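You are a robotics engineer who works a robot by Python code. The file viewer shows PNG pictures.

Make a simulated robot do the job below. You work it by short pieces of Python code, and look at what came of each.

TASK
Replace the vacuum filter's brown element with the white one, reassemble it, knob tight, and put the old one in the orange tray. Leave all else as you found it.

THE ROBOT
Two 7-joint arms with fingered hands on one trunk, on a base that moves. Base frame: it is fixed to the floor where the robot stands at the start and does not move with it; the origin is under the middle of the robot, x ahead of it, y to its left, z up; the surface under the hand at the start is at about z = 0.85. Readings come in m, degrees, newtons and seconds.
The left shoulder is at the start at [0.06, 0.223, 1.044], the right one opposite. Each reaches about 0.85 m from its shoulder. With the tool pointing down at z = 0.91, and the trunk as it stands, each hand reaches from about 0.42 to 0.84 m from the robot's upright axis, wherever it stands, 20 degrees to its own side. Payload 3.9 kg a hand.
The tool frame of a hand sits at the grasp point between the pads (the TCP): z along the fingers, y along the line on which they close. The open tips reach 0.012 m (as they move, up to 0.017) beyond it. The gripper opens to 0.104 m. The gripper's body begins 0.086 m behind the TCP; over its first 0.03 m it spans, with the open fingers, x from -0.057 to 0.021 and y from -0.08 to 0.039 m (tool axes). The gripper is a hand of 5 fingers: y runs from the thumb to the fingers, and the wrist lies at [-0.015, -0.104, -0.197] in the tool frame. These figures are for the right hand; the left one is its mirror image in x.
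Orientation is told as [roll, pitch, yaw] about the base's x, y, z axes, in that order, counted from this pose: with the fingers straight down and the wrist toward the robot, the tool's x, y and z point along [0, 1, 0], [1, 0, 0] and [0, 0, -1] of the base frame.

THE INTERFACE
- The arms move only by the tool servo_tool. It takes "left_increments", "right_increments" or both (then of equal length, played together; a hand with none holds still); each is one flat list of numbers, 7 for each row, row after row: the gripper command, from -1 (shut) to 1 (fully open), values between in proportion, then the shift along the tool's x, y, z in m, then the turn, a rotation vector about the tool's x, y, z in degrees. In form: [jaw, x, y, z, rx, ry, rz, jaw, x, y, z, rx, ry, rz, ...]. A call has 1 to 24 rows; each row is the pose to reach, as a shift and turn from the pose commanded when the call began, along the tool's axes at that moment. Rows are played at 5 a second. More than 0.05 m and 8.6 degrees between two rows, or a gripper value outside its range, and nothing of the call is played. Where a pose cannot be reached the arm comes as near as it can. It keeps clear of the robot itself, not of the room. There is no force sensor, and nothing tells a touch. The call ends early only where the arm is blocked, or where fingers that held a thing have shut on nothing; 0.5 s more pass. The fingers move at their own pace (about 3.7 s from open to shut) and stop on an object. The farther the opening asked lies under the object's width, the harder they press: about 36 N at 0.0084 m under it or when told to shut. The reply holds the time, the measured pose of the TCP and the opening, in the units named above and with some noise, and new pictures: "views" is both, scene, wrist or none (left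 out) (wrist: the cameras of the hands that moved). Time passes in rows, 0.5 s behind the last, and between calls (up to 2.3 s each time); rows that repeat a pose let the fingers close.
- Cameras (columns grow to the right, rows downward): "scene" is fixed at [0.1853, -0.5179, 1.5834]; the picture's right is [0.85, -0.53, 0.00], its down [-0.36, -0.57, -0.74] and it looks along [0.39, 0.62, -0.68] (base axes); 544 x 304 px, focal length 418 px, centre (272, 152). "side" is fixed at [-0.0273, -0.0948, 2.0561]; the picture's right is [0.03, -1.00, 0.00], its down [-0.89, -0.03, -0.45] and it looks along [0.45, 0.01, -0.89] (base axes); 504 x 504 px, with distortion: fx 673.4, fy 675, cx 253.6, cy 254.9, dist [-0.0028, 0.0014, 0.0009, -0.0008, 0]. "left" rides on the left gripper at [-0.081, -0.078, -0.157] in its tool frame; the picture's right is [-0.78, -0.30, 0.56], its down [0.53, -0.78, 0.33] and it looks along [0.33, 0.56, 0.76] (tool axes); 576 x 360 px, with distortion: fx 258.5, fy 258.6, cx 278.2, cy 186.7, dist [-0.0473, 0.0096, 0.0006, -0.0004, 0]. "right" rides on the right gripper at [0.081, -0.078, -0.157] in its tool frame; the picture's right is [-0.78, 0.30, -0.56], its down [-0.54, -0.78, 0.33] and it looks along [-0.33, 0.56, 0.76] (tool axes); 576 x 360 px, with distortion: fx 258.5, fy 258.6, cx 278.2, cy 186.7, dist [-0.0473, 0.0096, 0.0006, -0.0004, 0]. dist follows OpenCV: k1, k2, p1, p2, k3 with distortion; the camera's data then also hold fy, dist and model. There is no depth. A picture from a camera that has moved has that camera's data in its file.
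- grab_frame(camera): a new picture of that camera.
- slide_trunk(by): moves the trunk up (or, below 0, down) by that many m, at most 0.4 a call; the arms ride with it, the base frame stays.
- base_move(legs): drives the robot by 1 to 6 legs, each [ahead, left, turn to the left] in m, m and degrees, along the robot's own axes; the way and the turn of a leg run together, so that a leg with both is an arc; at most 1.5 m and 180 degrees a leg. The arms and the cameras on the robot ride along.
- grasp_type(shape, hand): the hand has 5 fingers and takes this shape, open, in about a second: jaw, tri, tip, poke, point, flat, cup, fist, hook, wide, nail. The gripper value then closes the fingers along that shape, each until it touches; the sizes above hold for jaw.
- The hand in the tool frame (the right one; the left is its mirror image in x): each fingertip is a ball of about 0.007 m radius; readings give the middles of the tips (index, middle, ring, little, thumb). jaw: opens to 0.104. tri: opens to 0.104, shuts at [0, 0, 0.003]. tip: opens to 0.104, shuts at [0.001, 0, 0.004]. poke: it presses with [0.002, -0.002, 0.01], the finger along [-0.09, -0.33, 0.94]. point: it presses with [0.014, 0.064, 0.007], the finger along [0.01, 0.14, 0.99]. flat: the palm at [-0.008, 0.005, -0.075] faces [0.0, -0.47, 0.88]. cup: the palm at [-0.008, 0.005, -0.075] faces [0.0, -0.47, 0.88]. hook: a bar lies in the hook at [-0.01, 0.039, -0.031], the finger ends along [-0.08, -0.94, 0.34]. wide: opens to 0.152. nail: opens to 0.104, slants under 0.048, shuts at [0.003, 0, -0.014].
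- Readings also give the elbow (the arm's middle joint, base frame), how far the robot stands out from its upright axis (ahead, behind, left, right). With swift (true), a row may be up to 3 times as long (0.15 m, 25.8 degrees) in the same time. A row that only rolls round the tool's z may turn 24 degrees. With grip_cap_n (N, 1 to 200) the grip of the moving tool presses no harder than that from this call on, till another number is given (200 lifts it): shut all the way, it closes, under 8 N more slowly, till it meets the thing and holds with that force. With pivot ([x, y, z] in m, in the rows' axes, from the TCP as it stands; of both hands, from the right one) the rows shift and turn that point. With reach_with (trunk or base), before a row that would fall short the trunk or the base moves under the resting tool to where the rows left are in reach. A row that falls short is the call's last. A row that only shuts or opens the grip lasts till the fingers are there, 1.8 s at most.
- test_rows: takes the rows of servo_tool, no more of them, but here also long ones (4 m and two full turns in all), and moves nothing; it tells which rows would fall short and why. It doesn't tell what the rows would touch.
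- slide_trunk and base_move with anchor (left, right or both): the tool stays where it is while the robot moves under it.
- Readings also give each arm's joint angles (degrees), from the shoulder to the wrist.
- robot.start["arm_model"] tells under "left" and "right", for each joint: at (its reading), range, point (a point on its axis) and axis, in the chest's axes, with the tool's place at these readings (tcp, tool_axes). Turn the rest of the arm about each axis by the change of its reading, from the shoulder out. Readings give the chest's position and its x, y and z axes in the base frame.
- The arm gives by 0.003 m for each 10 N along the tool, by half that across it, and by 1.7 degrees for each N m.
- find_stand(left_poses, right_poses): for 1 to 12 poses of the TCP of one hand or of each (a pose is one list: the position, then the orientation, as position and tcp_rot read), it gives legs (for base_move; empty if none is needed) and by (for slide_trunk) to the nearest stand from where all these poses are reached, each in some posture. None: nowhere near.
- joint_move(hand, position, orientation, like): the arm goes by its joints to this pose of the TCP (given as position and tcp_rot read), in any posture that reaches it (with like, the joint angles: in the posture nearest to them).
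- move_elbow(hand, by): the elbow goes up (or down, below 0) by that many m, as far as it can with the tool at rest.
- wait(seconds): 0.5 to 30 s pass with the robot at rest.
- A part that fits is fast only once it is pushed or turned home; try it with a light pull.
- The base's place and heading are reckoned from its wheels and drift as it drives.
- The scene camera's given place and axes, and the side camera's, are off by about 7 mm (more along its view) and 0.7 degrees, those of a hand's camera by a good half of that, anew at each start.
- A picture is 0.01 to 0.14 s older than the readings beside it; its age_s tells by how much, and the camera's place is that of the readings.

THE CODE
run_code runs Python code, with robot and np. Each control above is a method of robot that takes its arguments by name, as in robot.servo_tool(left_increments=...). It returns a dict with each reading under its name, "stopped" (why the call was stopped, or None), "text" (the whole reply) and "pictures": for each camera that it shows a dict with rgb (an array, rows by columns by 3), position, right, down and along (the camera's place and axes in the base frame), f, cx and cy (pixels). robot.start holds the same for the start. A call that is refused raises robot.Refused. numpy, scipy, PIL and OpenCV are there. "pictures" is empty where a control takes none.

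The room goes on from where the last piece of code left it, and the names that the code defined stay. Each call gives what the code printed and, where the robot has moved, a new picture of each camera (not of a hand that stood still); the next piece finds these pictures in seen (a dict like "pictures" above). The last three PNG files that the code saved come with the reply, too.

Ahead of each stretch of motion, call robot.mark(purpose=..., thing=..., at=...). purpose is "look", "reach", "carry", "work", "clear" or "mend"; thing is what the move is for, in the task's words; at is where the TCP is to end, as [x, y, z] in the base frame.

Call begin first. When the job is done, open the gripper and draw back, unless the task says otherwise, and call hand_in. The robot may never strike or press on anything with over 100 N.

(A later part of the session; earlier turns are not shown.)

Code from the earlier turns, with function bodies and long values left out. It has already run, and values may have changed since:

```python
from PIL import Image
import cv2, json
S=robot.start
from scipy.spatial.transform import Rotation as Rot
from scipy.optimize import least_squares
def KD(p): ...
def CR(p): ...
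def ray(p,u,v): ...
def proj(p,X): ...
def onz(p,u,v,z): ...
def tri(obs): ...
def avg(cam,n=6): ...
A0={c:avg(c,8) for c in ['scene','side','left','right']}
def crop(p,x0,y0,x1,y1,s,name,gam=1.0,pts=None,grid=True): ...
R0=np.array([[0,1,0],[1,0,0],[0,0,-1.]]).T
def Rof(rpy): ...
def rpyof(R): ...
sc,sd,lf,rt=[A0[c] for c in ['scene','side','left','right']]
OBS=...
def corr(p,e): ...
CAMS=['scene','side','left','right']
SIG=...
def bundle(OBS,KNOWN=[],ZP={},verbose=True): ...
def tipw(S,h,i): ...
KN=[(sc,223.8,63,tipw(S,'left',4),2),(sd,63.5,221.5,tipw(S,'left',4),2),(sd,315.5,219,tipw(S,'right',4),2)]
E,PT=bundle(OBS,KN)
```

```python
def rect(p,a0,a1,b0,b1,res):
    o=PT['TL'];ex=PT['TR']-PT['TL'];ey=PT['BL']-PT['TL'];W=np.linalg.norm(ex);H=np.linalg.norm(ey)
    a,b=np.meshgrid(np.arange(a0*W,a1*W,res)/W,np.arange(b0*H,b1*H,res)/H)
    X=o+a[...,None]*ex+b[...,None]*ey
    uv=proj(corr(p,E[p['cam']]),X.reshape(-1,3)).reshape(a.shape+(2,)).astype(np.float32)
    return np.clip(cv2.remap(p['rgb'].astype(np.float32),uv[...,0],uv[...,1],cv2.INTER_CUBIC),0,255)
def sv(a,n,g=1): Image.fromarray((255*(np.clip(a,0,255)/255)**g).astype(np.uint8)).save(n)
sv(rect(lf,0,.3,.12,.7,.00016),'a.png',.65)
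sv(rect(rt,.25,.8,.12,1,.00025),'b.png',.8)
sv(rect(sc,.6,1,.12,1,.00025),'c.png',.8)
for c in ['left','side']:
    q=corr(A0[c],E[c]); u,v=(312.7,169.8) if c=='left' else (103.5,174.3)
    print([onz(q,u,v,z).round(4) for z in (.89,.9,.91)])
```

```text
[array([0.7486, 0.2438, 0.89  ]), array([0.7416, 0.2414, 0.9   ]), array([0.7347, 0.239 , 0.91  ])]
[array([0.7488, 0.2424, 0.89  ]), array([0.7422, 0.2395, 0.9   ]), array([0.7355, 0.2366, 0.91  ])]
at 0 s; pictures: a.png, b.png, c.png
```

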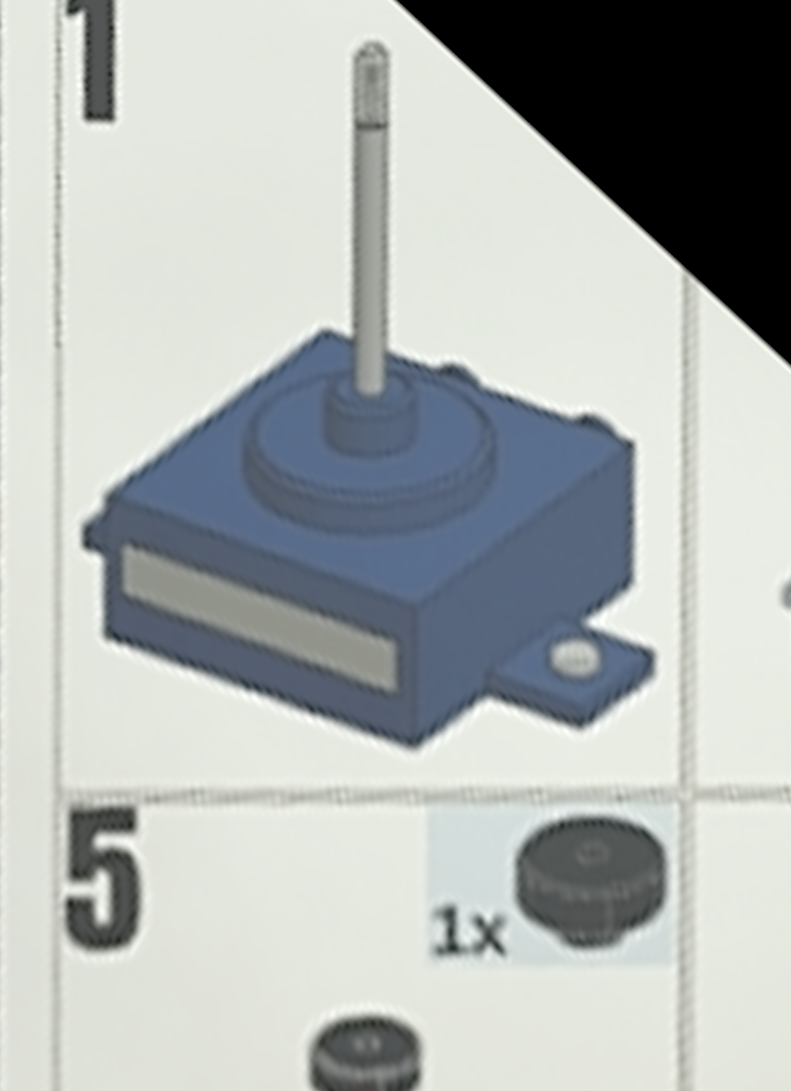

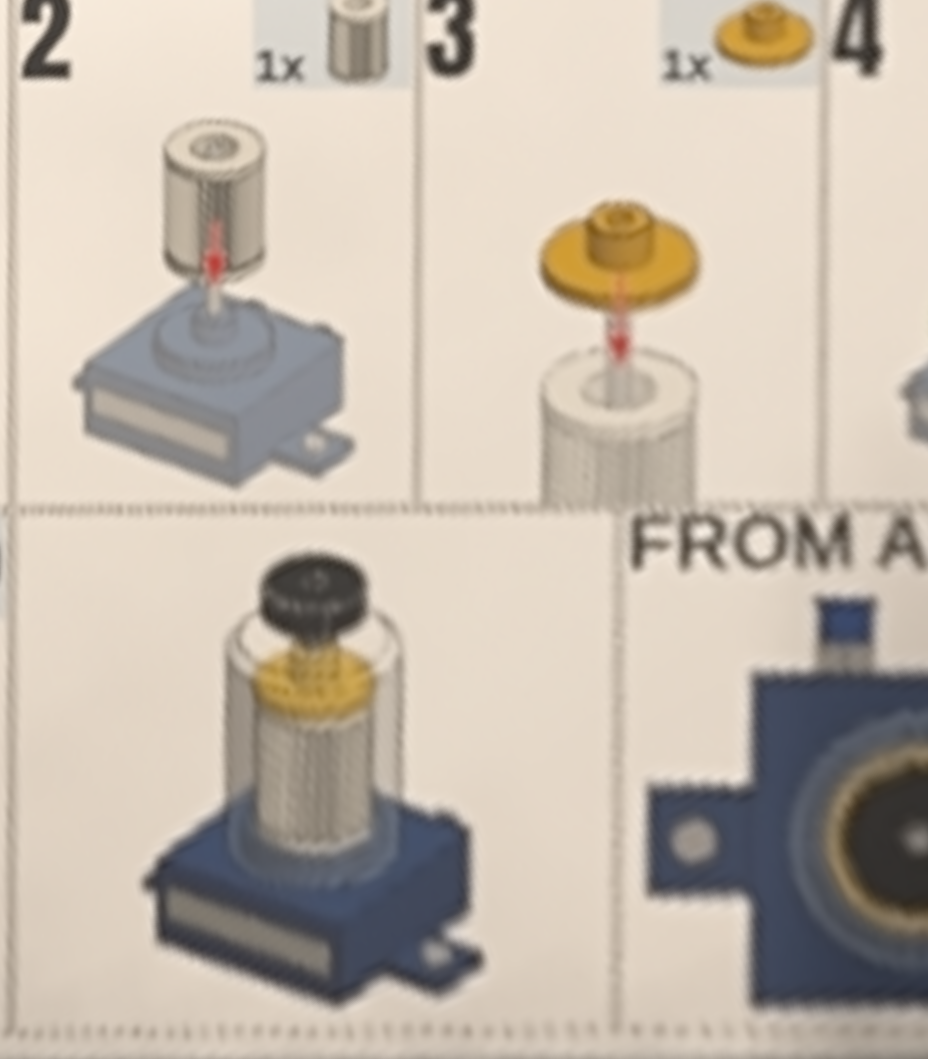

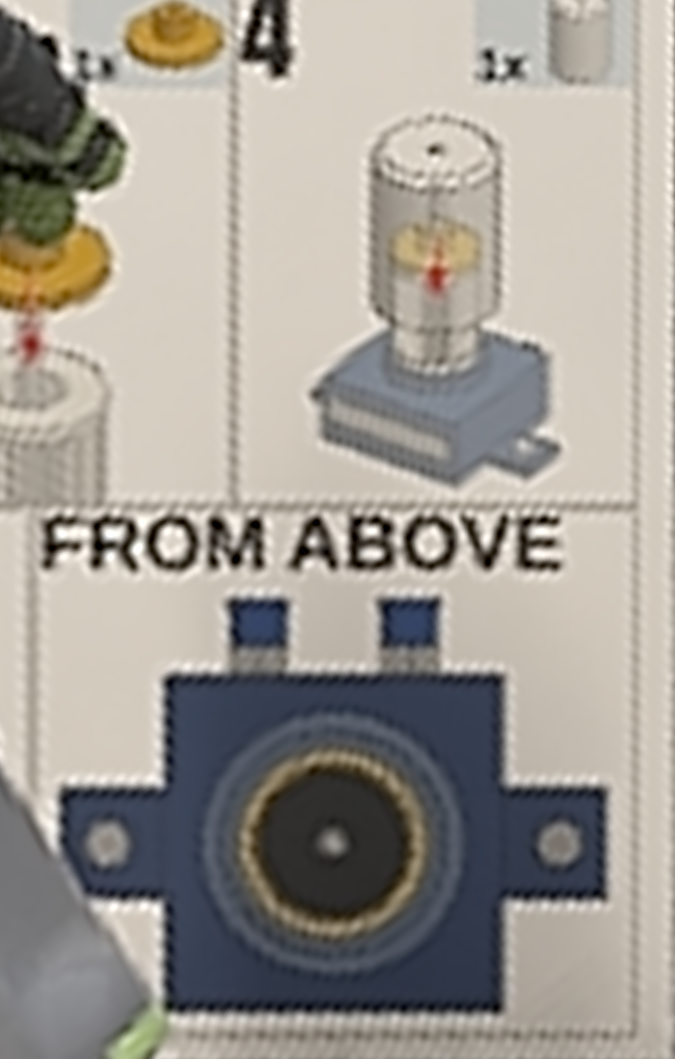

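```python
AM=S['arm_model']
def fk(h,q,ch):
    m=AM[h]; R=np.eye(3); t=np.zeros(3); pts=[]
    for i in range(7):
        a=np.array(m['axis'][i]); p=np.array(m['point'][i]); pts.append(R@p+t)
        Ri=Rot.from_rotvec(a/np.linalg.norm(a)*np.radians(q[i]-m['at'][i])).as_matrix()
        t=t+R@(p-Ri@p); R=R@Ri
    C=np.array(ch['chest axes']).T; c=np.array(ch['chest position'])
    return c+C@(R@np.array(m['tcp'])+t), C@R@np.array(m['tool_axes']).T, [c+C@p for p in pts]
def ik(h,p,R,q0,ch,w=.0003):
    lo,hi=np.array(AM[h]['range']).T; q0=np.clip(q0,lo+1.1,hi-1.1)
    def f(q):
        a,b,_=fk(h,q,ch); return np.r_[(a-p)*10,Rot.from_matrix(b@R.T).as_rotvec()*2,(q-q0)*w]
    s=least_squares(f,q0,bounds=(lo+1,hi-1)); return s.x,np.linalg.norm(s.fun[:6])
print(fk('right',S['right_joint angles'],S))
for h in ['right','left']:
  for sgn in (1,-1):
    q=np.array(S[h+'_joint angles'])
    for yaw in range(0,200,20):
        q,e=ik(h,np.array([.473,.014,.972]),Rof([0,0,sgn*yaw]),q,S)
        print(h,sgn*yaw,q.round(0),round(e,3),fk(h,q,S)[2][3].round(2))
```

```text
(array([ 0.56595959, -0.17255367,  1.13684411]), array([[-1.40240484e-03,  9.99946107e-01,  1.98567584e-03],
       [ 9.99998602e-01,  1.45600720e-03,  8.74091207e-04],
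       [ 8.84403507e-04,  1.98690143e-03, -9.99946759e-01]]), [array([ 0.06094002, -0.15319996,  1.04361932]), array([ 0.06094002, -0.22269996,  1.04363322]), array([ 0.14108893, -0.27424847,  1.06793065]), array([ 0.33363639, -0.37972711,  1.13690275]), array([ 0.38511737, -0.32642997,  1.20238443]), array([ 0.46112631, -0.18784799,  1.33387456]), array([ 0.494346  , -0.1877691 ,  1.29005211])])
right 0 [ 103.   14.  -69.  109. -120.  110.  -97.] 0.0 [ 0.38 -0.29  1.06]
right 20 [ 100.   20.  -66.  111. -117.   98. -117.] 0.0 [ 0.38 -0.32  1.05]
right 40 [  97.   23.  -62.  109. -110.   89. -139.] 0.0 [ 0.37 -0.33  1.04]
right 60 [  94.   24.  -58.  105. -100.   84. -163.] 0.0 [ 0.37 -0.34  1.02]
right 80 [ 103.   27.  -70.  106.  -90.   73. -171.] 0.393 [ 0.36 -0.36  1.06]
right 100 [ 109.   28.  -78.  112.  -90.   66. -171.] 0.995 [ 0.35 -0.36  1.09]
right 120 [ 146.    4. -146.   79. -163.  -68. -102.] 0.177 [ 0.3  -0.23  1.27]
right 140 [ 142.   -1. -146.   69. -163.  -83. -115.] 0.304 [ 0.32 -0.21  1.25]
right 160 [ 138.   -5. -146.   59. -163.  -97. -127.] 0.509 [ 0.33 -0.18  1.23]
right 180 [ 134.  -10. -146.   48. -163. -110. -138.] 0.778 [ 0.34 -0.15  1.21]
right 0 [ 103.   14.  -69.  109. -120.  110.  -97.] 0.0 [ 0.38 -0.29  1.06]
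right -20 [ 111.   10.  -78.  104. -113.  114.  -75.] 0.0 [ 0.38 -0.26  1.11]
right -40 [ 120.    5.  -89.   96. -100.  114.  -56.] 0.0 [ 0.37 -0.23  1.16]
right -60 [127.  -0. -98.  86. -86. 114. -41.] 0.0 [ 0.35 -0.2   1.19]
right -80 [ 131.   -6. -107.   76.  -71.  114.  -28.] 0.0 [ 0.34 -0.17  1.21]
right -100 [ 134.  -11. -117.   65.  -55.  114.  -18.] 0.0 [ 0.33 -0.14  1.22]
right -120 [ 137.  -17. -131.   56.  -36.  114.   -9.] 0.0 [ 0.32 -0.11  1.22]
right -140 [ 138.  -21. -146.   50.  -15.  114.    0.] 0.012 [ 0.31 -0.1   1.22]
right -160 [ 136.  -17. -146.   47.   -7.  114.   19.] 0.006 [ 0.32 -0.11  1.21]
right -180 [ 136.  -13. -146.   50.    1.  108.   36.] 0.0 [ 0.33 -0.14  1.21]
left 0 [  97.   17.  -63.  112.   57. -114.   79.] 0.0 [0.38 0.3  1.04]
left 20 [ 110.   15.  -77.  107.   68. -114.  104.] 0.0 [0.38 0.29 1.11]
left 40 [ 120.   10.  -89.  100.   80. -114.  124.] 0.0 [0.37 0.26 1.16]
left 60 [ 127.    4.  -98.   91.   93. -114.  139.] 0.0 [0.36 0.23 1.19]
left 80 [ 131.   -1. -106.   81.  107. -114.  152.] 0.0 [0.34 0.2  1.21]
left 100 [ 134.   -6. -115.   71.  122. -114.  163.] 0.0 [0.33 0.17 1.22]
left 120 [ 138.  -12. -130.   62.  142. -112.  171.] 0.0 [0.32 0.14 1.23]
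left 140 [ 139.  -17. -146.   54.  161. -113.  171.] 0.251 [0.31 0.12 1.23]
left 160 [ 136.  -12. -146.   51.  163. -114.  171.] 0.845 [0.33 0.14 1.22]
left 180 [ 133.   -8. -146.   48.  163. -114.  171.] 1.46 [0.34 0.16 1.21]
left 0 [  97.   17.  -63.  112.   57. -114.   79.] 0.0 [0.38 0.3  1.04]
left -20 [  95.   22.  -59.  114.   61. -103.   59.] 0.0 [0.37 0.33 1.02]
left -40 [ 91.  25. -55. 112.  69. -94.  38.] 0.0 [0.36 0.35 1.01]
left -60 [ 89.  25. -51. 107.  79. -89.  14.] 0.0 [0.36 0.35 1.  ]
left -80 [ 87.  23. -49.  99.  89. -91.  -9.] 0.0 [0.36 0.34 0.99]
left -100 [ 88.  19. -47.  90.  97. -97. -30.] 0.0 [0.37 0.32 0.99]
left -120 [  89.   14.  -47.   80.  103. -106.  -50.] 0.0 [0.38 0.29 1.  ]
left -140 [  93.   10.  -51.   70.  109. -114.  -68.] 0.0 [0.39 0.26 1.02]
left -160 [ 106.    9.  -74.   61.  126. -114.  -93.] 0.0 [0.39 0.25 1.08]
left -180 [ 120.    3. -104.   55.  144. -114. -123.] 0.001 [0.37 0.22 1.15]
at 0 s; pictures: none, as the robot has not moved
```

```python
L=[robot.grab_frame(camera='scene') for i in range(8)]
print(L[0].keys())
CMD={}
for h in ['left','right']:
    if h+'_position' in L[0]:
        ps=np.array([l[h+'_position'] for l in L]); rs=np.array([l[h+'_tcp_rot'] for l in L])
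        print(h,ps.mean(0),ps.std(0),rs.mean(0),rs.std(0))
    else: ps=np.array([S[h+'_position']])
    CMD[h]=dict(p=ps.mean(0),R=Rof([0,0,0]),g=1.)
print([l['t'] for l in L])
def G(w): return float(np.clip(w/.052-1,-1,1))
def rel(h,poses):
    c=CMD[h]; out=[]
    for p,R,g in poses:
        out+= [float(g)]+[float(x) for x in c['R'].T@(p-c['p'])]+[float(x) for x in Rot.from_matrix(c['R'].T@R).as_rotvec(degrees=True)]
    return out
from scipy.spatial.transform import Slerp
from scipy.interpolate import PchipInterpolator
def path(h,wps,n=None,v=.035,w=7.5):
    # wps: list of (pos, rpy or yaw, jaw); smooth path through them, eased
    c=CMD[h]; ps=[c['p']];Rs=[c['R']];gs=[c['g']]
    for p,o,g in wps:
        ps.append(np.array(p,float)); Rs.append(Rs[-1] if o is None else (Rof([0,0,o]) if np.isscalar(o) else (o if np.ndim(o)==2 else Rof(o)))); gs.append(gs[-1] if g is None else g)
    d=[max(np.linalg.norm(ps[i+1]-ps[i])/v,np.degrees(Rot.from_matrix(Rs[i].T@Rs[i+1]).magnitude())/w,.3) for i in range(len(ps)-1)]
    s=np.r_[0,np.cumsum(d)]; n=n or int(min(24,max(2,np.ceil(s[-1]*1.25)+1)))
    t=np.arange(1,n+1)/n; u=np.clip((.5*t+.5*(3*t*t-2*t**3))*s[-1],0,s[-1])
    Pp=PchipInterpolator(s,np.array(ps))(u); RR=Slerp(s,Rot.from_matrix(np.array(Rs)))(u).as_matrix(); gg=np.interp(u,s,gs)
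    return list(zip(Pp,RR,gg))
LOG=[]
def show(r,hs):
    print('t',r['t'],'stopped',r['stopped'],'chest',r.get('chest position'))
    for h in hs:
        print(h,r[h+'_position'],r[h+'_tcp_rot'],'open',r[h+'_opening'],'err mm',((np.array(r[h+'_position'])-CMD[h]['p'])*1000).round(1),'deg',Rot.from_matrix(Rof(r[h+'_tcp_rot'])@CMD[h]['R'].T).as_rotvec(degrees=True).round(2),'q',r[h+'_joint angles'])
        print('   tips',r[h+'_fingertips'])
def play(left=None,right=None,test=False,quiet=False,**kw):
    a={};T={'left':left,'right':right}; hs=[h for h in T if T[h] is not None]
    for h in hs: a[h+'_increments']=rel(h,T[h])
    if test:
        r=robot.test_rows(**a); print(r['text']); return r
    r=robot.servo_tool(**a,**kw)
    for h in hs:
        p,R,g=T[h][-1]; CMD[h]=dict(p=np.array(p),R=R,g=g)
    LOG.append(r)
    if r['stopped']: print(r['text'])
    elif not quiet: show(r,hs)
    return r
AX=np.array([.473,.014])
pl=path('left',[([.478,.03,1.04],-110,G(.07))],n=20)
pr=path('right',[([.49,-.19,1.05],50,G(.095))],n=20)
play(pl,pr,test=True)
pl=[(np.array([.473,.014,1.03]),Rof([0,0,-120]),1)]+[(np.array([.473,.014,.973]),Rof([0,0,y]),1) for y in range(-120,70,20)]
play(pl,[pr[-1]]*len(pl),test=True)
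```

```text
dict_keys(['stopped', 'text', 'taken', 'pictures'])
Traceback (most recent call last):
  File "code8", line 11, in <module>
    print([l['t'] for l in L])
           ~^^^^^
KeyError: 't'
at 0 s; pictures: none, as the robot has not moved
```

```python
print(L[0]['text'])
print(np.array([robot.grab_frame(camera='left')['pictures']['left']['position'] for i in range(4)]))
def G(w): return float(np.clip(w/.052-1,-1,1))
def rel(h,poses):
    c=CMD[h]; out=[]
    for p,R,g in poses:
        out+= [float(g)]+[float(x) for x in c['R'].T@(p-c['p'])]+[float(x) for x in Rot.from_matrix(c['R'].T@R).as_rotvec(degrees=True)]
    return out
from scipy.spatial.transform import Slerp
from scipy.interpolate import PchipInterpolator
def path(h,wps,n=None,v=.035,w=7.5):
    c=CMD[h]; ps=[c['p']];Rs=[c['R']];gs=[c['g']]
    for p,o,g in wps:
        ps.append(np.array(p,float)); Rs.append(Rs[-1] if o is None else (Rof([0,0,o]) if np.isscalar(o) else (o if np.ndim(o)==2 else Rof(o)))); gs.append(gs[-1] if g is None else g)
    d=[max(np.linalg.norm(ps[i+1]-ps[i])/v,np.degrees(Rot.from_matrix(Rs[i].T@Rs[i+1]).magnitude())/w,.3) for i in range(len(ps)-1)]
    s=np.r_[0,np.cumsum(d)]; n=n or int(min(24,max(2,np.ceil(s[-1]*1.25)+1)))
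    t=np.arange(1,n+1)/n; u=np.clip((.5*t+.5*(3*t*t-2*t**3))*s[-1],0,s[-1])
    Pp=PchipInterpolator(s,np.array(ps))(u); RR=Slerp(s,Rot.from_matrix(np.array(Rs)))(u).as_matrix(); gg=np.interp(u,s,gs)
    return list(zip(Pp,RR,gg))
LOG=[]
def show(r,hs):
    print('t',r['t'],'stopped',r['stopped'],'chest',r.get('chest position'),'base',r.get('robot x, y, heading'))
    for h in hs:
        print(h,r[h+'_position'],r[h+'_tcp_rot'],'open',r[h+'_opening'],'err mm',((np.array(r[h+'_position'])-CMD[h]['p'])*1000).round(1),'deg',Rot.from_matrix(Rof(r[h+'_tcp_rot'])@CMD[h]['R'].T).as_rotvec(degrees=True).round(2),'q',r[h+'_joint angles'])
        print('   tips',r[h+'_fingertips'])
def play(left=None,right=None,test=False,quiet=False,**kw):
    a={};T={'left':left,'right':right}; hs=[h for h in T if T[h] is not None]
    for h in hs: a[h+'_increments']=rel(h,T[h])
    if test:
        r=robot.test_rows(**a); print(r['text']); return r
    r=robot.servo_tool(**a,**kw)
    for h in hs:
        p,R,g=T[h][-1]; CMD[h]=dict(p=np.array(p),R=R,g=g)
    LOG.append(r)
    if r['stopped']: print(r['text'])
    elif not quiet: show(r,hs)
    return r
AX=np.array([.473,.014])
pl=path('left',[([.478,.03,1.04],-110,G(.07))],n=20)
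pr=path('right',[([.49,-.19,1.05],50,G(.095))],n=20)
play(pl,pr,test=True)
pl=[(np.array([.473,.014,1.03]),Rof([0,0,-120]),1)]+[(np.array([.473,.014,.973]),Rof([0,0,y]),1) for y in range(-120,70,20)]
_=play(pl,[pr[-1]]*len(pl),test=True)
```

```text
taken
[[0.503  0.1589 1.2436]
 [0.503  0.1589 1.2436]
 [0.503  0.1589 1.2436]
 [0.503  0.1589 1.2436]]
right hand would fall short: row 20 (row 20: joint 7 at its end (1 is at the shoulder); short by 0.006 m and 3.0 degrees; another posture of the arm reaches the last pose; with reach_with the robot looks for a place from which the rows are in reach)
left fingertips at the last pose, as now bent (base frame): [[0.452, -0.022, 1.039], [0.467, -0.029, 1.038], [0.483, -0.035, 1.042], [0.498, -0.038, 1.061], [0.497, 0.086, 1.04]]
right fingertips at the last pose, as now bent (base frame): [[0.52, -0.143, 1.048], [0.534, -0.153, 1.047], [0.547, -0.164, 1.051], [0.557, -0.175, 1.07], [0.45, -0.236, 1.049]]
right hand would fall short: row 1, 2, 3, 4, 5, 6, 7, 8, 9, 10, 11 (row 1: joint 7 at its end (1 is at the shoulder); short by 0.005 m and 3.0 degrees; another posture of the arm reaches the last pose; with reach_with the robot looks for a place from which the rows are in reach)
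left fingertips at the last pose, as now bent (base frame): [[0.506, 0.062, 0.972], [0.492, 0.071, 0.971], [0.478, 0.081, 0.975], [0.463, 0.085, 0.994], [0.443, -0.037, 0.973]]
right fingertips at the last pose, as now bent (base frame): [[0.52, -0.143, 1.048], [0.534, -0.153, 1.047], [0.547, -0.164, 1.051], [0.557, -0.175, 1.07], [0.45, -0.236, 1.049]]
at 0 s; pictures: scene, side
```

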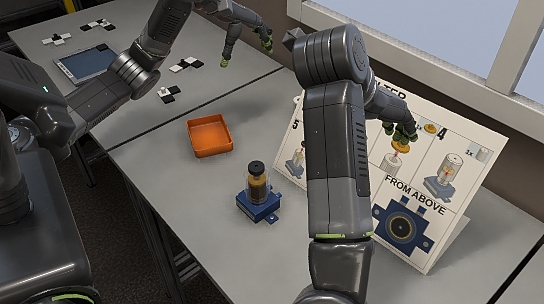

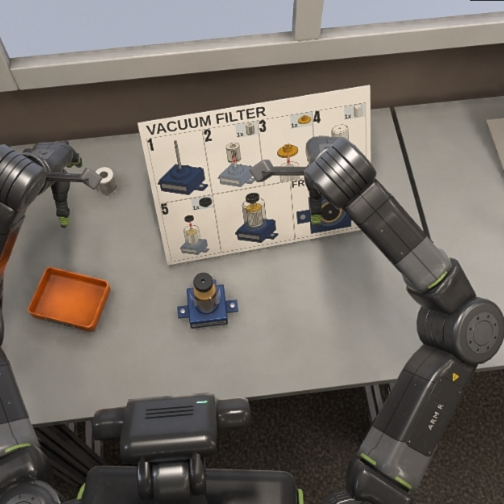

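```python
HC={}
for h in ['left','right']:
    p=S['pictures'][h]; R=Rof(S[h+'_tcp_rot']); HC[h]=(R.T@(p['position']-S[h+'_position']),CR(p)@R); print(HC[h])
def handcam(h,pos,R):
    q=dict(A0[h]); q['position']=np.array(pos)+R@HC[h][0]; q['right'],q['down'],q['along']=HC[h][1]@R.T; return q
for pos,y in [([.54,-.19,1.06],35),([.52,-.19,1.03],35),([.5,-.19,1.02],35),([.53,-.17,1.05],38),([.53,-.19,1.1],35)]:
    print(pos,y,proj(handcam('right',pos,Rof([0,0,y])),[[.473,.014,.975],[.473,.014,.876],[.473,.014,1.03]]).round(0).tolist())
for pos,y in [([.51,.11,1.06],-60),([.473,.014,1.02],-120),([.473,.014,.973],-120)]:
    print(pos,y,proj(handcam('left',pos,Rof([0,0,y])),[[.473,.014,.975],[.473,.014,.876]]).round(0).tolist())
```

```text
(array([-0.0803    , -0.07857494, -0.1574631 ]), array([[-0.7763393 , -0.29417519,  0.55745695],
       [ 0.53376561, -0.7772212 ,  0.33319886],
       [ 0.33524852,  0.55622672,  0.76040796]]))
(array([ 0.0793    , -0.07937337, -0.15656171]), array([[-0.77661646,  0.29488189, -0.55669699],
       [-0.53330646, -0.77812955,  0.33181114],
       [-0.33533728,  0.55458009,  0.76157063]]))
[0.54, -0.19, 1.06] 35 [[62.0, 77.0], [69.0, 132.0], [56.0, 27.0]]
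[0.52, -0.19, 1.03] 35 [[88.0, 52.0], [88.0, 115.0], [87.0, -7.0]]
[0.5, -0.19, 1.02] 35 [[114.0, 43.0], [108.0, 108.0], [120.0, -16.0]]
[0.53, -0.17, 1.05] 38 [[95.0, 84.0], [94.0, 137.0], [96.0, 36.0]]
[0.53, -0.19, 1.1] 35 [[77.0, 102.0], [80.0, 146.0], [75.0, 64.0]]
[0.51, 0.11, 1.06] -60 [[368.0, 157.0], [390.0, 189.0]]
[0.473, 0.014, 1.02] -120 [[310.0, 243.0], [349.0, 257.0]]
[0.473, 0.014, 0.973] -120 [[280.0, 233.0], [333.0, 252.0]]
at 0 s; pictures: none, as the robot has not moved
```

```python
robot.mark(purpose='reach',thing='knob',at=[.473,.014,.973])
r=robot.grasp_type(shape='tri',hand='left'); show(r,['left','right'])
pl=path('left',[([.505,.10,1.06],-65,G(.085))],n=12)
pr=path('right',[([.53,-.185,1.055],36,1)],n=12)
r=play(pl,pr)
def snap(cams,n=5):
    o={}
    for c in cams:
        o[c]=avg(c,n); o[c]['cam']=c
    return o
A1=snap(CAMS)
```

```text
t 0.9 stopped None chest [0.0245, 0.0005, 1.05] base [-0.0023, -0.0004, -0.1]
left [0.5811, 0.2391, 1.0858] [0.0, 0.1, 0.0] open 0.102 err mm [-0.2 -0.1 -0.2] deg [0.  0.1 0. ] q [96.5, 31.0, -33.5, 88.3, 50.7, -115.5, 30.5]
   tips [[-0.0089, 0.0579, 0.0029], [0.0092, 0.059, 0.0038], [0.0253, -0.007, -0.0523], [0.0367, -0.0095, -0.0565], [-0.0002, -0.0584, 0.0023]]
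right [0.5694, -0.1722, 1.1347] [0.0, 0.1, 0.0] open 0.1038 err mm [-0.2 -0.1  0. ] deg [0.  0.1 0. ] q [117.0, 31.6, -59.5, 83.9, -109.9, 106.7, -135.3]
   tips [[0.0059, 0.0582, 0.0038], [-0.0113, 0.0586, 0.0042], [-0.0285, 0.0581, 0.0005], [-0.043, 0.0565, -0.0191], [0.0001, -0.0594, 0.0022]]
t 4.7 stopped None chest [0.0235, -0.0009, 1.0504] base [-0.0023, -0.0004, -0.1]
left [0.5041, 0.1029, 1.0617] [-0.2, 0.1, -65.0] open 0.0735 err mm [-0.9  2.9  1.7] deg [0.01 0.22 0.  ] q [96.3, 29.6, -41.1, 92.3, 90.8, -100.2, -3.1]
   tips [[-0.0074, 0.0441, 0.0062], [0.0084, 0.0425, 0.0037], [0.0248, -0.0072, -0.0578], [0.0363, -0.0078, -0.0634], [-0.0006, -0.0327, 0.0043]]
right [0.5268, -0.1854, 1.0558] [-0.1, 0.1, 36.0] open 0.1038 err mm [-3.2 -0.4  0.8] deg [-0.14  0.02  0.  ] q [104.5, 46.4, -56.0, 98.2, -92.1, 90.8, -164.2]
   tips [[0.0059, 0.0582, 0.0038], [-0.0113, 0.0586, 0.0042], [-0.0285, 0.0581, 0.0005], [-0.043, 0.0565, -0.0191], [0.0001, -0.0594, 0.0022]]
at 5 s; pictures: scene, right, left, side
```

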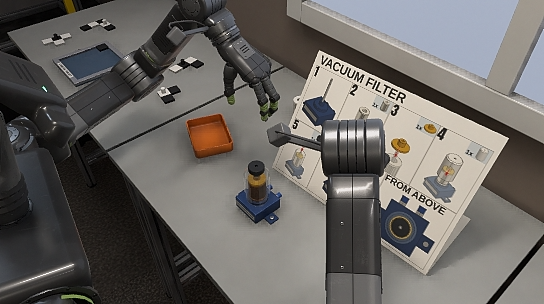

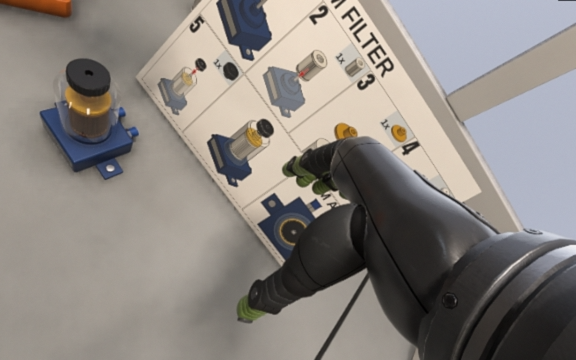

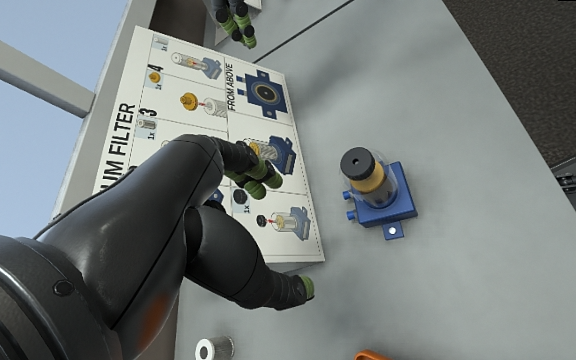

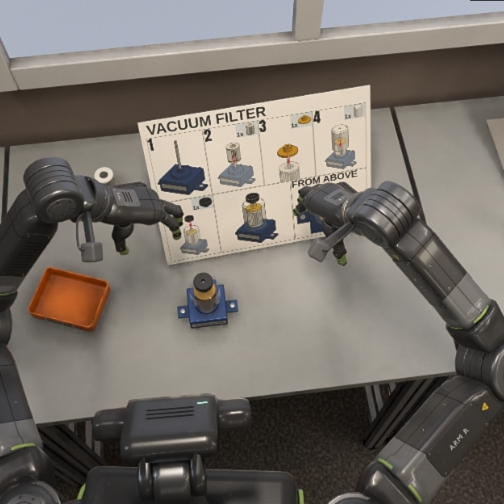

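```python
def tcp_from(p,h):
    R=CR(p).T@HC[h][1]; return p['position']-R@HC[h][0],R
for h in ['left','right']:
    a,R=tcp_from(A1[h],h); print(h,a.round(4),rpyof(R).round(2)); a,R=tcp_from(seen[h],h); print(h,a.round(4),rpyof(R).round(2))
A1=snap(CAMS)
for h in ['left','right']:
    a,R=tcp_from(A1[h],h); print(h,a.round(4),rpyof(R).round(2))
crop(A1['left'],325,135,435,250,9,'a.png',.7)
crop(A1['right'],30,50,150,190,7,'b.png',.7)
crop(A1['left'],180,320,250,360,10,'c.png')
```

```text
left [0.5017 0.1002 1.0613] [ -0.36   0.07 -65.22]
left [0.5017 0.1002 1.0613] [ -0.36   0.07 -65.22]
right [ 0.5268 -0.1831  1.0565] [-0.15  0.05 36.25]
right [ 0.5268 -0.1831  1.0565] [-0.15  0.05 36.25]
left [0.5017 0.1002 1.0613] [ -0.36   0.07 -65.22]
right [ 0.5268 -0.1831  1.0565] [-0.15  0.05 36.25]
at 5 s; pictures: a.png, b.png, c.png
```

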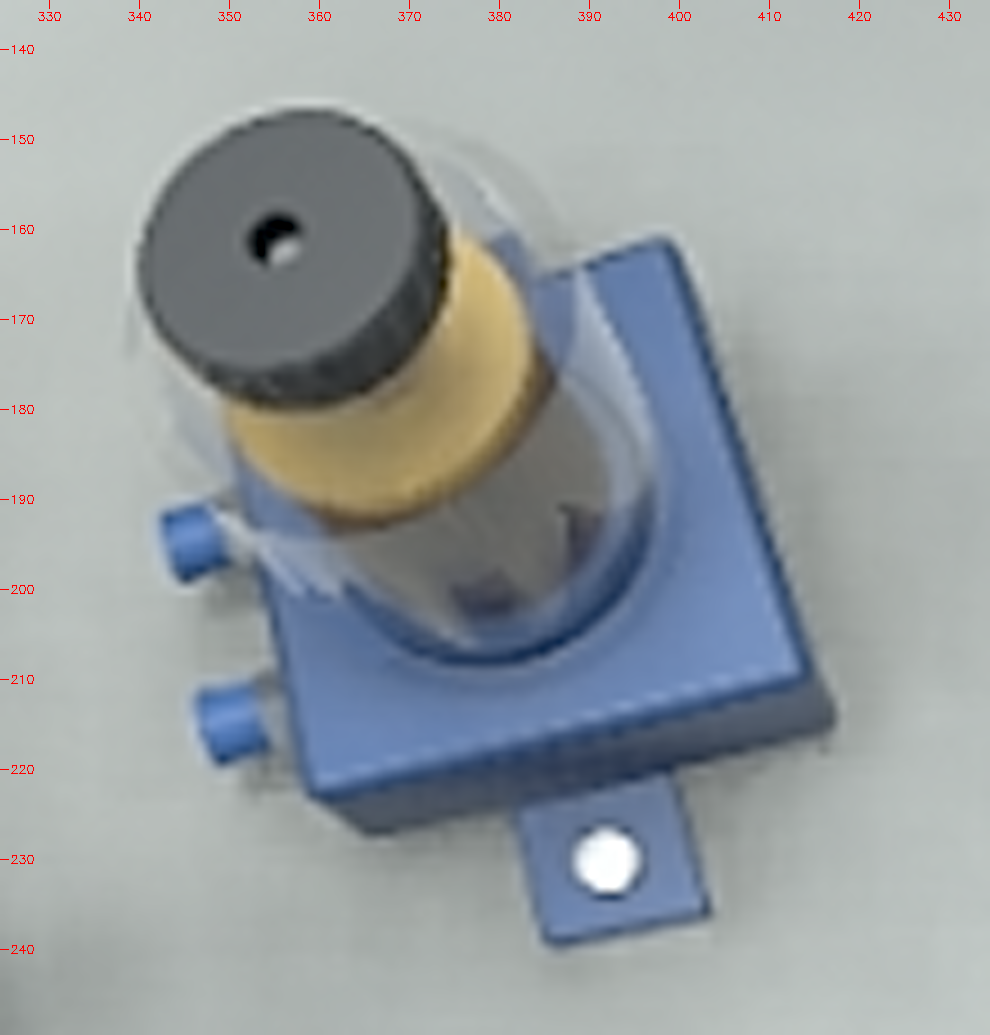

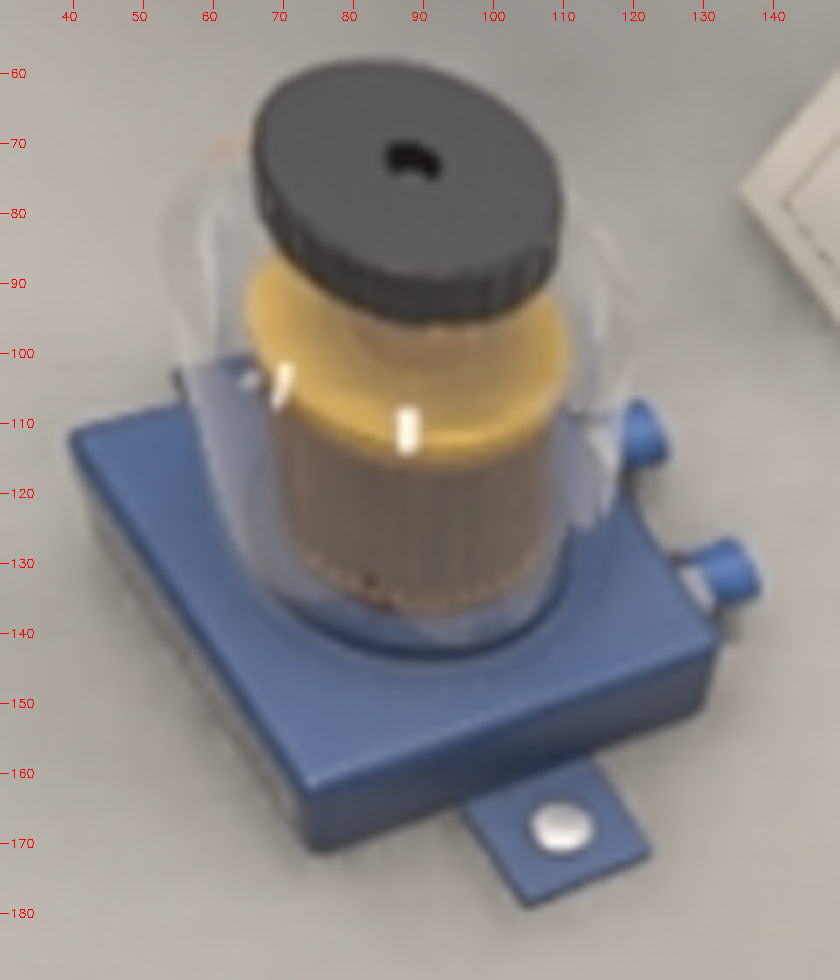

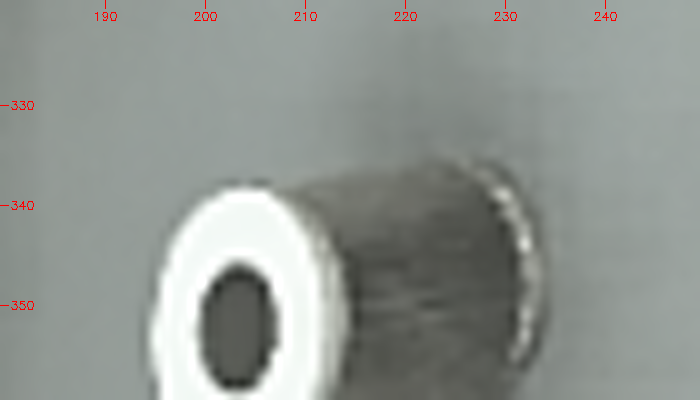

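```python
HC={'left':(np.array([-.081,-.078,-.157]),HC['left'][1]),'right':(np.array([.081,-.078,-.157]),HC['right'][1])}
Mx=np.diag([-1.,1,1]); Mm=(HC['left'][1]+Mx@HC['right'][1]@Mx)/2; U,_,V=np.linalg.svd(Mm); Mm=U@V
HC={'left':(HC['left'][0],Mm),'right':(HC['right'][0],Mx@Mm@Mx)}
def tag(p,h,pos,R): p['tp']=np.array(pos,float); p['tR']=R
for h in ['left','right']:
    tag(A0[h],h,S[h+'_position'],Rof([0,0,0])); tag(A1[h],h,CMD[h]['p'],CMD[h]['R'])
def snap(cams,n=4):
    o={}
    for c in cams:
        o[c]=avg(c,n); o[c]['cam']=c
        if c in CMD: tag(o[c],c,CMD[c]['p'],CMD[c]['R'])
    return o
def cam(p,E_=None,n=None):
    E_=E_ or E; c=p['cam']
    if c in CMD:
        n=p.get('n',np.zeros(6)) if n is None else n
        R=Rot.from_rotvec(n[3:]).as_matrix()@p['tR']; q=dict(p)
        q['position']=p['tp']+n[:3]+(E_['off'] if c=='right' else 0)+R@HC[c][0]; q['right'],q['down'],q['along']=HC[c][1]@R.T; p=q
    return corr(p,E_[c])
def bundle(OBS,KNOWN=[],verbose=True):
    names=list(OBS); pics={id(p):p for n in names for p,_,_ in OBS[n] if p['cam'] in CMD}; ids=list(pics); k0=27+6*len(ids)
    X0=np.concatenate([np.zeros(k0)]+[PT[n] if n in PT else tri(OBS[n])[0] for n in names])
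    NS=np.array([.0005]*3+[np.radians(.12)]*3)
    def un(x):
        E={c:x[6*i:6*i+6] for i,c in enumerate(CAMS)}; E['off']=x[24:27]; N={k:x[27+6*i:33+6*i] for i,k in enumerate(ids)}; return E,N
    def f(x):
        E,N=un(x); r=[E[c]/SIG[c] for c in CAMS]+[E['off']/.002]+[N[k]/NS for k in ids]; cc={}
        for i,n in enumerate(names):
            X=x[k0+3*i:k0+3+3*i]
            for p,u,v in OBS[n]:
                if id(p) not in cc: cc[id(p)]=cam(p,E,N.get(id(p)))
                r.append((proj(cc[id(p)],X)[0]-[u,v])/.4)
        for p,u,v,X,s in KNOWN: r.append((proj(cam(p,E,N.get(id(p))),X)[0]-[u,v])/s)
        return np.concatenate(r)
    s=least_squares(f,X0,x_scale=.01); x=s.x; sg=np.sqrt(np.diag(np.linalg.inv(s.jac.T@s.jac)))
    E,N=un(x); P_={n:x[k0+3*i:k0+3+3*i] for i,n in enumerate(names)}
    for k in ids: pics[k]['n']=N[k]
    print('cost',s.cost,len(s.fun),'off',(E['off']*1000).round(1))
    for c in CAMS: print(c,np.round(E[c][:3]*1000,1),np.round(np.degrees(E[c][3:]),2))
    for k in ids: print(' n',pics[k]['cam'],(N[k][:3]*1000).round(1),np.degrees(N[k][3:]).round(2))
    for i,n in enumerate(names): print(n,P_[n].round(4),(sg[k0+3*i:k0+3+3*i]*1000).round(1),[np.round(proj(cam(p,E),P_[n])[0]-[u,v],1).tolist() for p,u,v in OBS[n]] if verbose else '')
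    return E,P_
def add(p,**k):
    for n,(u,v) in k.items(): OBS.setdefault(n,[]).append((p,u,v))
add(sd,boltL=(182.2,310.5),bFL=(186.3,288.2),tLN=(177.8,318))
add(A1['left'],knob=(355.2,160.9),boltL=(392.1,230.1),bNL=(414.3,209.8),bNR=(398.7,160.7),bFL=(358.7,223.1),tLF=(385.1,239.8),tLN=(403.6,235.8),white=(203.3,352.3))
add(A1['right'],knob=(88.4,72.6),boltR=(109.8,167.5),bNL=(39.2,111.2),bNR=(73.1,162.6),bFR=(132.1,141.2),tRN=(104.8,179.2),tRF=(122.6,171.2),BL=(134.9,76.4))
E,PT=bundle(OBS,KN)
```

```text
cost 14.407890888036768 161 off [-1.  -0.6  0.1]
scene [-1.2  2.2  0.7] [ 0.48  0.56 -0.09]
side [1.1 0.5 8.4] [-0.52  0.24 -0.1 ]
left [ 0.2  1.4 -0.5] [-0.09 -0.22 -0.02]
right [-2.6  3.7 -6.9] [ 0.15 -0.02  0.23]
 n left [ 0.   0.1 -0. ] [-0.01  0.04 -0.01]
 n right [-0.1 -0.2  0. ] [-0.04 -0.02 -0.  ]
 n right [-0.   0.1 -0. ] [ 0.01 -0.    0.03]
 n left [ 0. -0. -0.] [ 0.01 -0.01 -0.01]
knob [0.4701 0.0127 0.9802] [1.  1.  2.4] [[0.1, 0.1], [0.2, 0.2], [-0.2, 0.1], [-0.1, -0.1]]
boltR [ 0.4774 -0.0338  0.8587] [1.1 1.2 3. ] [[0.1, -0.0], [-0.1, -0.1], [0.1, -0.0], [-0.2, 0.0]]
bNR [ 0.4414 -0.0267  0.8817] [1.  1.1 2.7] [[-0.3, 0.1], [-0.0, -0.1], [-0.1, -0.3], [0.1, -0.2], [0.0, 0.2]]
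bFR [ 0.5094 -0.0161  0.8832] [1.1 1.2 3. ] [[0.1, 0.2], [-0.2, 0.0], [-0.2, 0.3], [0.4, -0.1]]
bNL [0.4311 0.0421 0.8803] [0.9 1.  2.7] [[0.0, -0.5], [0.2, 0.1], [-0.0, 0.1], [-0.1, 0.3]]
tRN [ 0.4675 -0.0453  0.8545] [1.1 1.2 3. ] [[0.3, 0.1], [0.0, -0.2], [0.1, -0.1], [-0.4, -0.0]]
tRF [ 0.4907 -0.0414  0.8547] [1.1 1.2 3.1] [[0.1, -0.0], [-0.1, 0.2], [-0.0, 0.2], [0.2, -0.1]]
tLF [0.4728 0.0719 0.8569] [1.  1.  3.1] [[-0.2, 0.0], [0.0, -0.1], [0.1, -0.0]]
BL [0.5596 0.0972 0.8579] [1.1 1.  2.9] [[0.3, -0.2], [-0.0, 0.2], [-0.4, 0.1], [0.3, -0.0]]
TL [0.7071 0.1319 1.1139] [2.7 1.2 3.1] [[-0.0, -0.0], [0.0, 0.0]]
TR [ 0.8031 -0.2751  1.1121] [3.  2.2 3.1] [[0.1, 0.1], [0.0, -0.1], [-0.1, -0.0]]
BR [ 0.657  -0.3084  0.8525] [2.1 2.2 4. ] [[-0.1, 0.0], [0.1, -0.1]]
white [0.7406 0.2396 0.8997] [3.9 1.9 5.7] [[-0.2, 0.1], [0.0, -0.1], [0.0, -0.0]]
boltL [0.4626 0.0602 0.8598] [1.1 1.1 3.6] [[-0.1, 0.1], [-0.1, -0.0]]
bFL [0.4993 0.0529 0.8824] [1.3 1.1 3.6] [[0.0, -0.0], [0.0, 0.0]]
tLN [0.4499 0.0677 0.8544] [1.1 1.  3.7] [[0.2, -0.2], [0.1, 0.1]]
at 5 s; pictures: none, as the robot has not moved
```

```python
r=play(path('left',[([.473,.02,1.025],-110,G(.07)),([.470,.0127,1.0],-120,G(.07))],n=11))
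A2=snap(CAMS)
for h in ['left','right']:
    a,R=tcp_from(A2[h],h); print(h,((a-CMD[h]['p'])*1000).round(1),rpyof(R).round(2))
crop(A2['left'],200,130,400,330,5,'a.png',.7)
crop(A2['right'],10,0,180,190,5,'b.png',.7)
```

```text
t 7.7 stopped None chest [0.0242, -0.0002, 1.0509] base [-0.0023, -0.0004, -0.1]
left [0.4698, 0.0126, 1.0011] [-0.4, 0.1, -120.3] open 0.0702 err mm [-0.2 -0.1  1.1] deg [ 0.29  0.3  -0.3 ] q [96.5, 16.0, -53.1, 78.4, 110.9, -102.9, -49.0]
   tips [[-0.0091, 0.0422, 0.0041], [0.0084, 0.0425, 0.0037], [0.0247, -0.0075, -0.0547], [0.0363, -0.008, -0.0616], [0.0002, -0.0433, 0.0031]]
left [-2.2 -0.3  1.8] [-3.5000e-01  8.0000e-02 -1.2036e+02]
right [-3.6 -0.8  1.1] [-0.13  0.08 36.25]
at 8 s; pictures: scene, left, side, a.png, b.png
```

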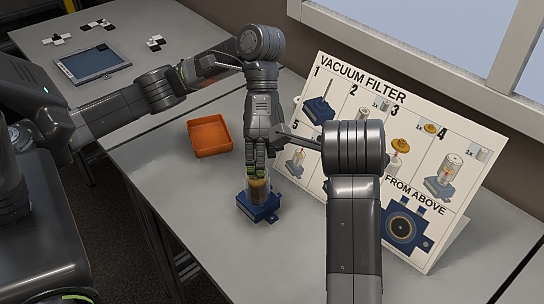

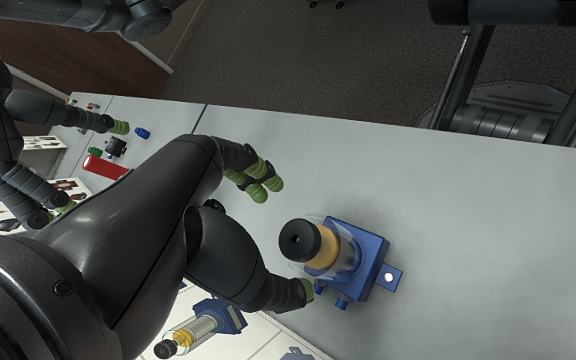

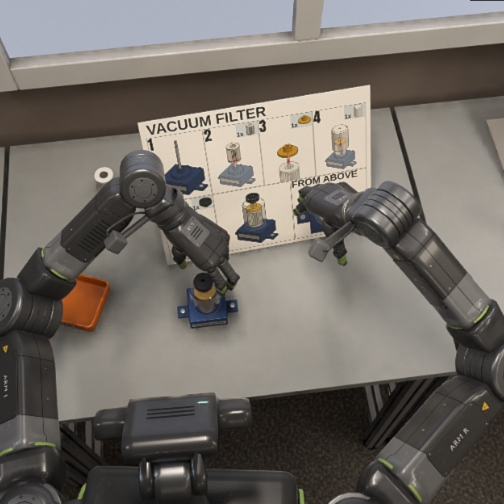

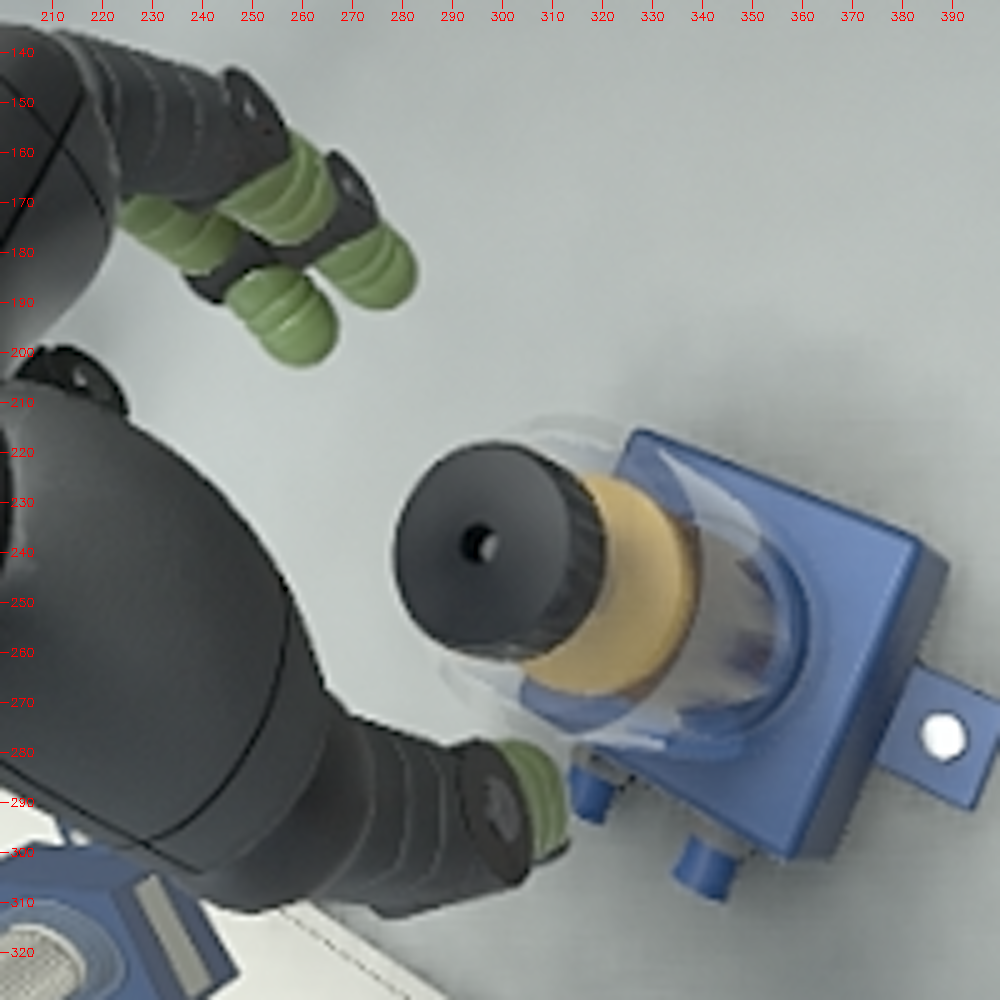

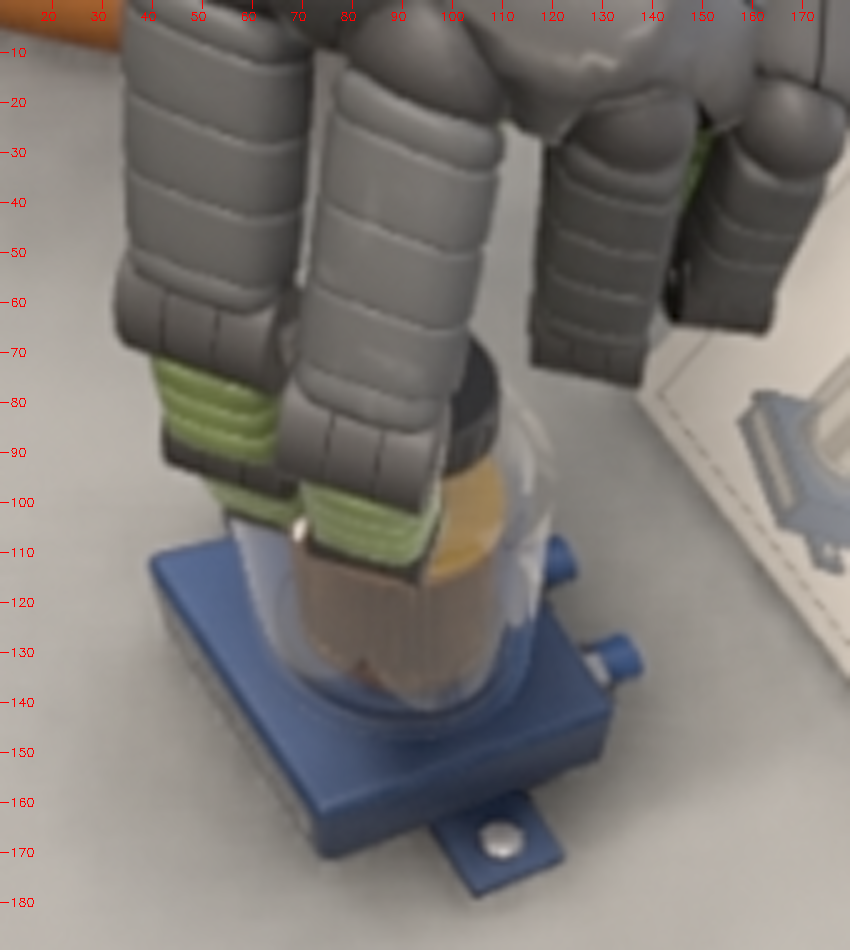

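```python
add(A2['left'],knob=(295.3,238.1),boltL=(388.1,276.9),bNL=(383.9,237.1),bNR=(326.3,214.7),bFL=(357.5,301.9),tLF=(393.9,291.5))
TLc=dict(A2['left']); TLc['tp']=np.zeros(3); TLc['tR']=np.eye(3); TLc.pop('n',None)
tp=np.array(r['left_fingertips']); print(proj(cam(TLc),tp))
KN+=[(TLc,275.9,184.3,tp[0],1.),(TLc,260.3,195.9,tp[1],1.)]
E,PT=bundle(OBS,KN)
print(proj(cam(TLc),tp))
def circ(c,rad,n=40): 
    a=np.linspace(0,2*np.pi,n,endpoint=False); return np.array(c)+np.c_[rad*np.cos(a),rad*np.sin(a),0*a]
k=PT['knob']
mod=np.vstack([circ(k,.017),circ(k-[0,0,.011],.017),circ(k-[0,0,.039],.0195),circ(k-[0,0,.021],.027),circ(k-[0,0,.098],.027)])
crop(A2['left'],265,205,385,305,8,'a.png',.7,proj(cam(A2['left']),mod))
crop(A1['right'],40,50,140,160,9,'b.png',.7,proj(cam(A1['right']),mod))
```

```text
[[275.11973068 183.47925963]
 [258.82124262 194.1401128 ]
 [199.69353231 244.60021449]
 [177.53522976 252.34206839]
 [301.07040094 290.70274262]]
cost 20.460075725939053 183 off [-1.2 -0.3  0.3]
scene [-1.3  2.   0.5] [ 0.44  0.58 -0.11]
side [0.3 0.4 8. ] [-0.52  0.23 -0.15]
left [-1.3  0.6 -0.9] [-0.02 -0.36 -0.24]
right [-2.2  3.6 -7.3] [0.13 0.02 0.2 ]
 n left [-0.4  0.4 -0.2] [0.04 0.08 0.01]
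 n right [-0.  -0.2  0.1] [-0.03 -0.02  0.01]
 n left [ 0.3 -0.4  0.2] [-0.   -0.02 -0.06]
 n right [-0.   0.1 -0.1] [0.01 0.01 0.02]
 n left [ 0.1 -0.1 -0. ] [ 0.01 -0.03  0.  ]
knob [0.4699 0.0134 0.9808] [0.6 0.7 1.4] [[0.1, 0.1], [0.2, 0.2], [-0.0, 0.3], [-0.1, -0.1], [-0.2, -0.0]]
boltR [ 0.4772 -0.0331  0.8593] [0.7 1.  2.3] [[0.1, 0.0], [-0.1, -0.1], [0.1, -0.0], [-0.2, 0.0]]
bNR [ 0.4412 -0.0261  0.8823] [0.6 0.9 1.8] [[-0.3, 0.1], [-0.0, -0.2], [-0.1, -0.3], [-0.1, -0.3], [0.1, 0.1], [0.3, -0.2]]
bFR [ 0.5092 -0.0155  0.8838] [0.8 1.  2.2] [[0.1, 0.2], [-0.2, 0.0], [-0.2, 0.3], [0.4, -0.1]]
bNL [0.4307 0.0427 0.8813] [0.6 0.7 1.9] [[-0.1, -0.6], [0.2, 0.1], [0.2, -0.1], [-0.2, 0.3], [-0.1, 0.4]]
tRN [ 0.4672 -0.0446  0.8551] [0.7 1.  2.3] [[0.3, 0.1], [-0.0, -0.2], [0.1, -0.1], [-0.3, -0.1]]
tRF [ 0.4905 -0.0407  0.8554] [0.8 1.  2.3] [[0.1, 0.0], [-0.1, 0.2], [-0.1, 0.2], [0.3, -0.1]]
tLF [0.4724 0.0727 0.8582] [0.6 0.7 2.4] [[-0.3, 0.0], [0.0, -0.2], [0.2, -0.1], [-0.0, 0.0]]
BL [0.5593 0.0978 0.8589] [0.8 0.7 2.2] [[0.2, -0.1], [-0.0, 0.2], [-0.4, 0.1], [0.3, -0.0]]
TL [0.7063 0.1322 1.1154] [2.5 0.8 2. ] [[-0.0, -0.0], [0.0, 0.0]]
TR [ 0.8026 -0.2747  1.1127] [2.8 2.  2.6] [[0.1, 0.0], [0.0, -0.1], [-0.0, -0.0]]
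BR [ 0.6568 -0.3077  0.8531] [1.9 2.  3.4] [[-0.1, 0.0], [0.1, -0.1]]
white [0.7391 0.2391 0.9027] [3.5 1.4 4.6] [[-0.1, 0.1], [0.0, -0.1], [0.0, 0.0]]
boltL [0.4631 0.0609 0.8588] [0.7 0.7 2.7] [[0.0, 0.1], [-0.3, 0.1], [0.1, -0.2]]
bFL [0.4994 0.0537 0.8821] [0.9 0.8 2.7] [[-0.0, -0.0], [0.1, 0.3], [-0.2, -0.1]]
tLN [0.4499 0.0684 0.8545] [0.9 0.8 3.1] [[0.2, -0.2], [0.1, 0.1]]
[[276.32721103 184.23498828]
 [260.04437041 194.91423519]
 [201.97617098 245.93576242]
 [179.88721238 253.77222367]
 [303.07695999 291.32089607]]
at 8 s; pictures: a.png, b.png
```

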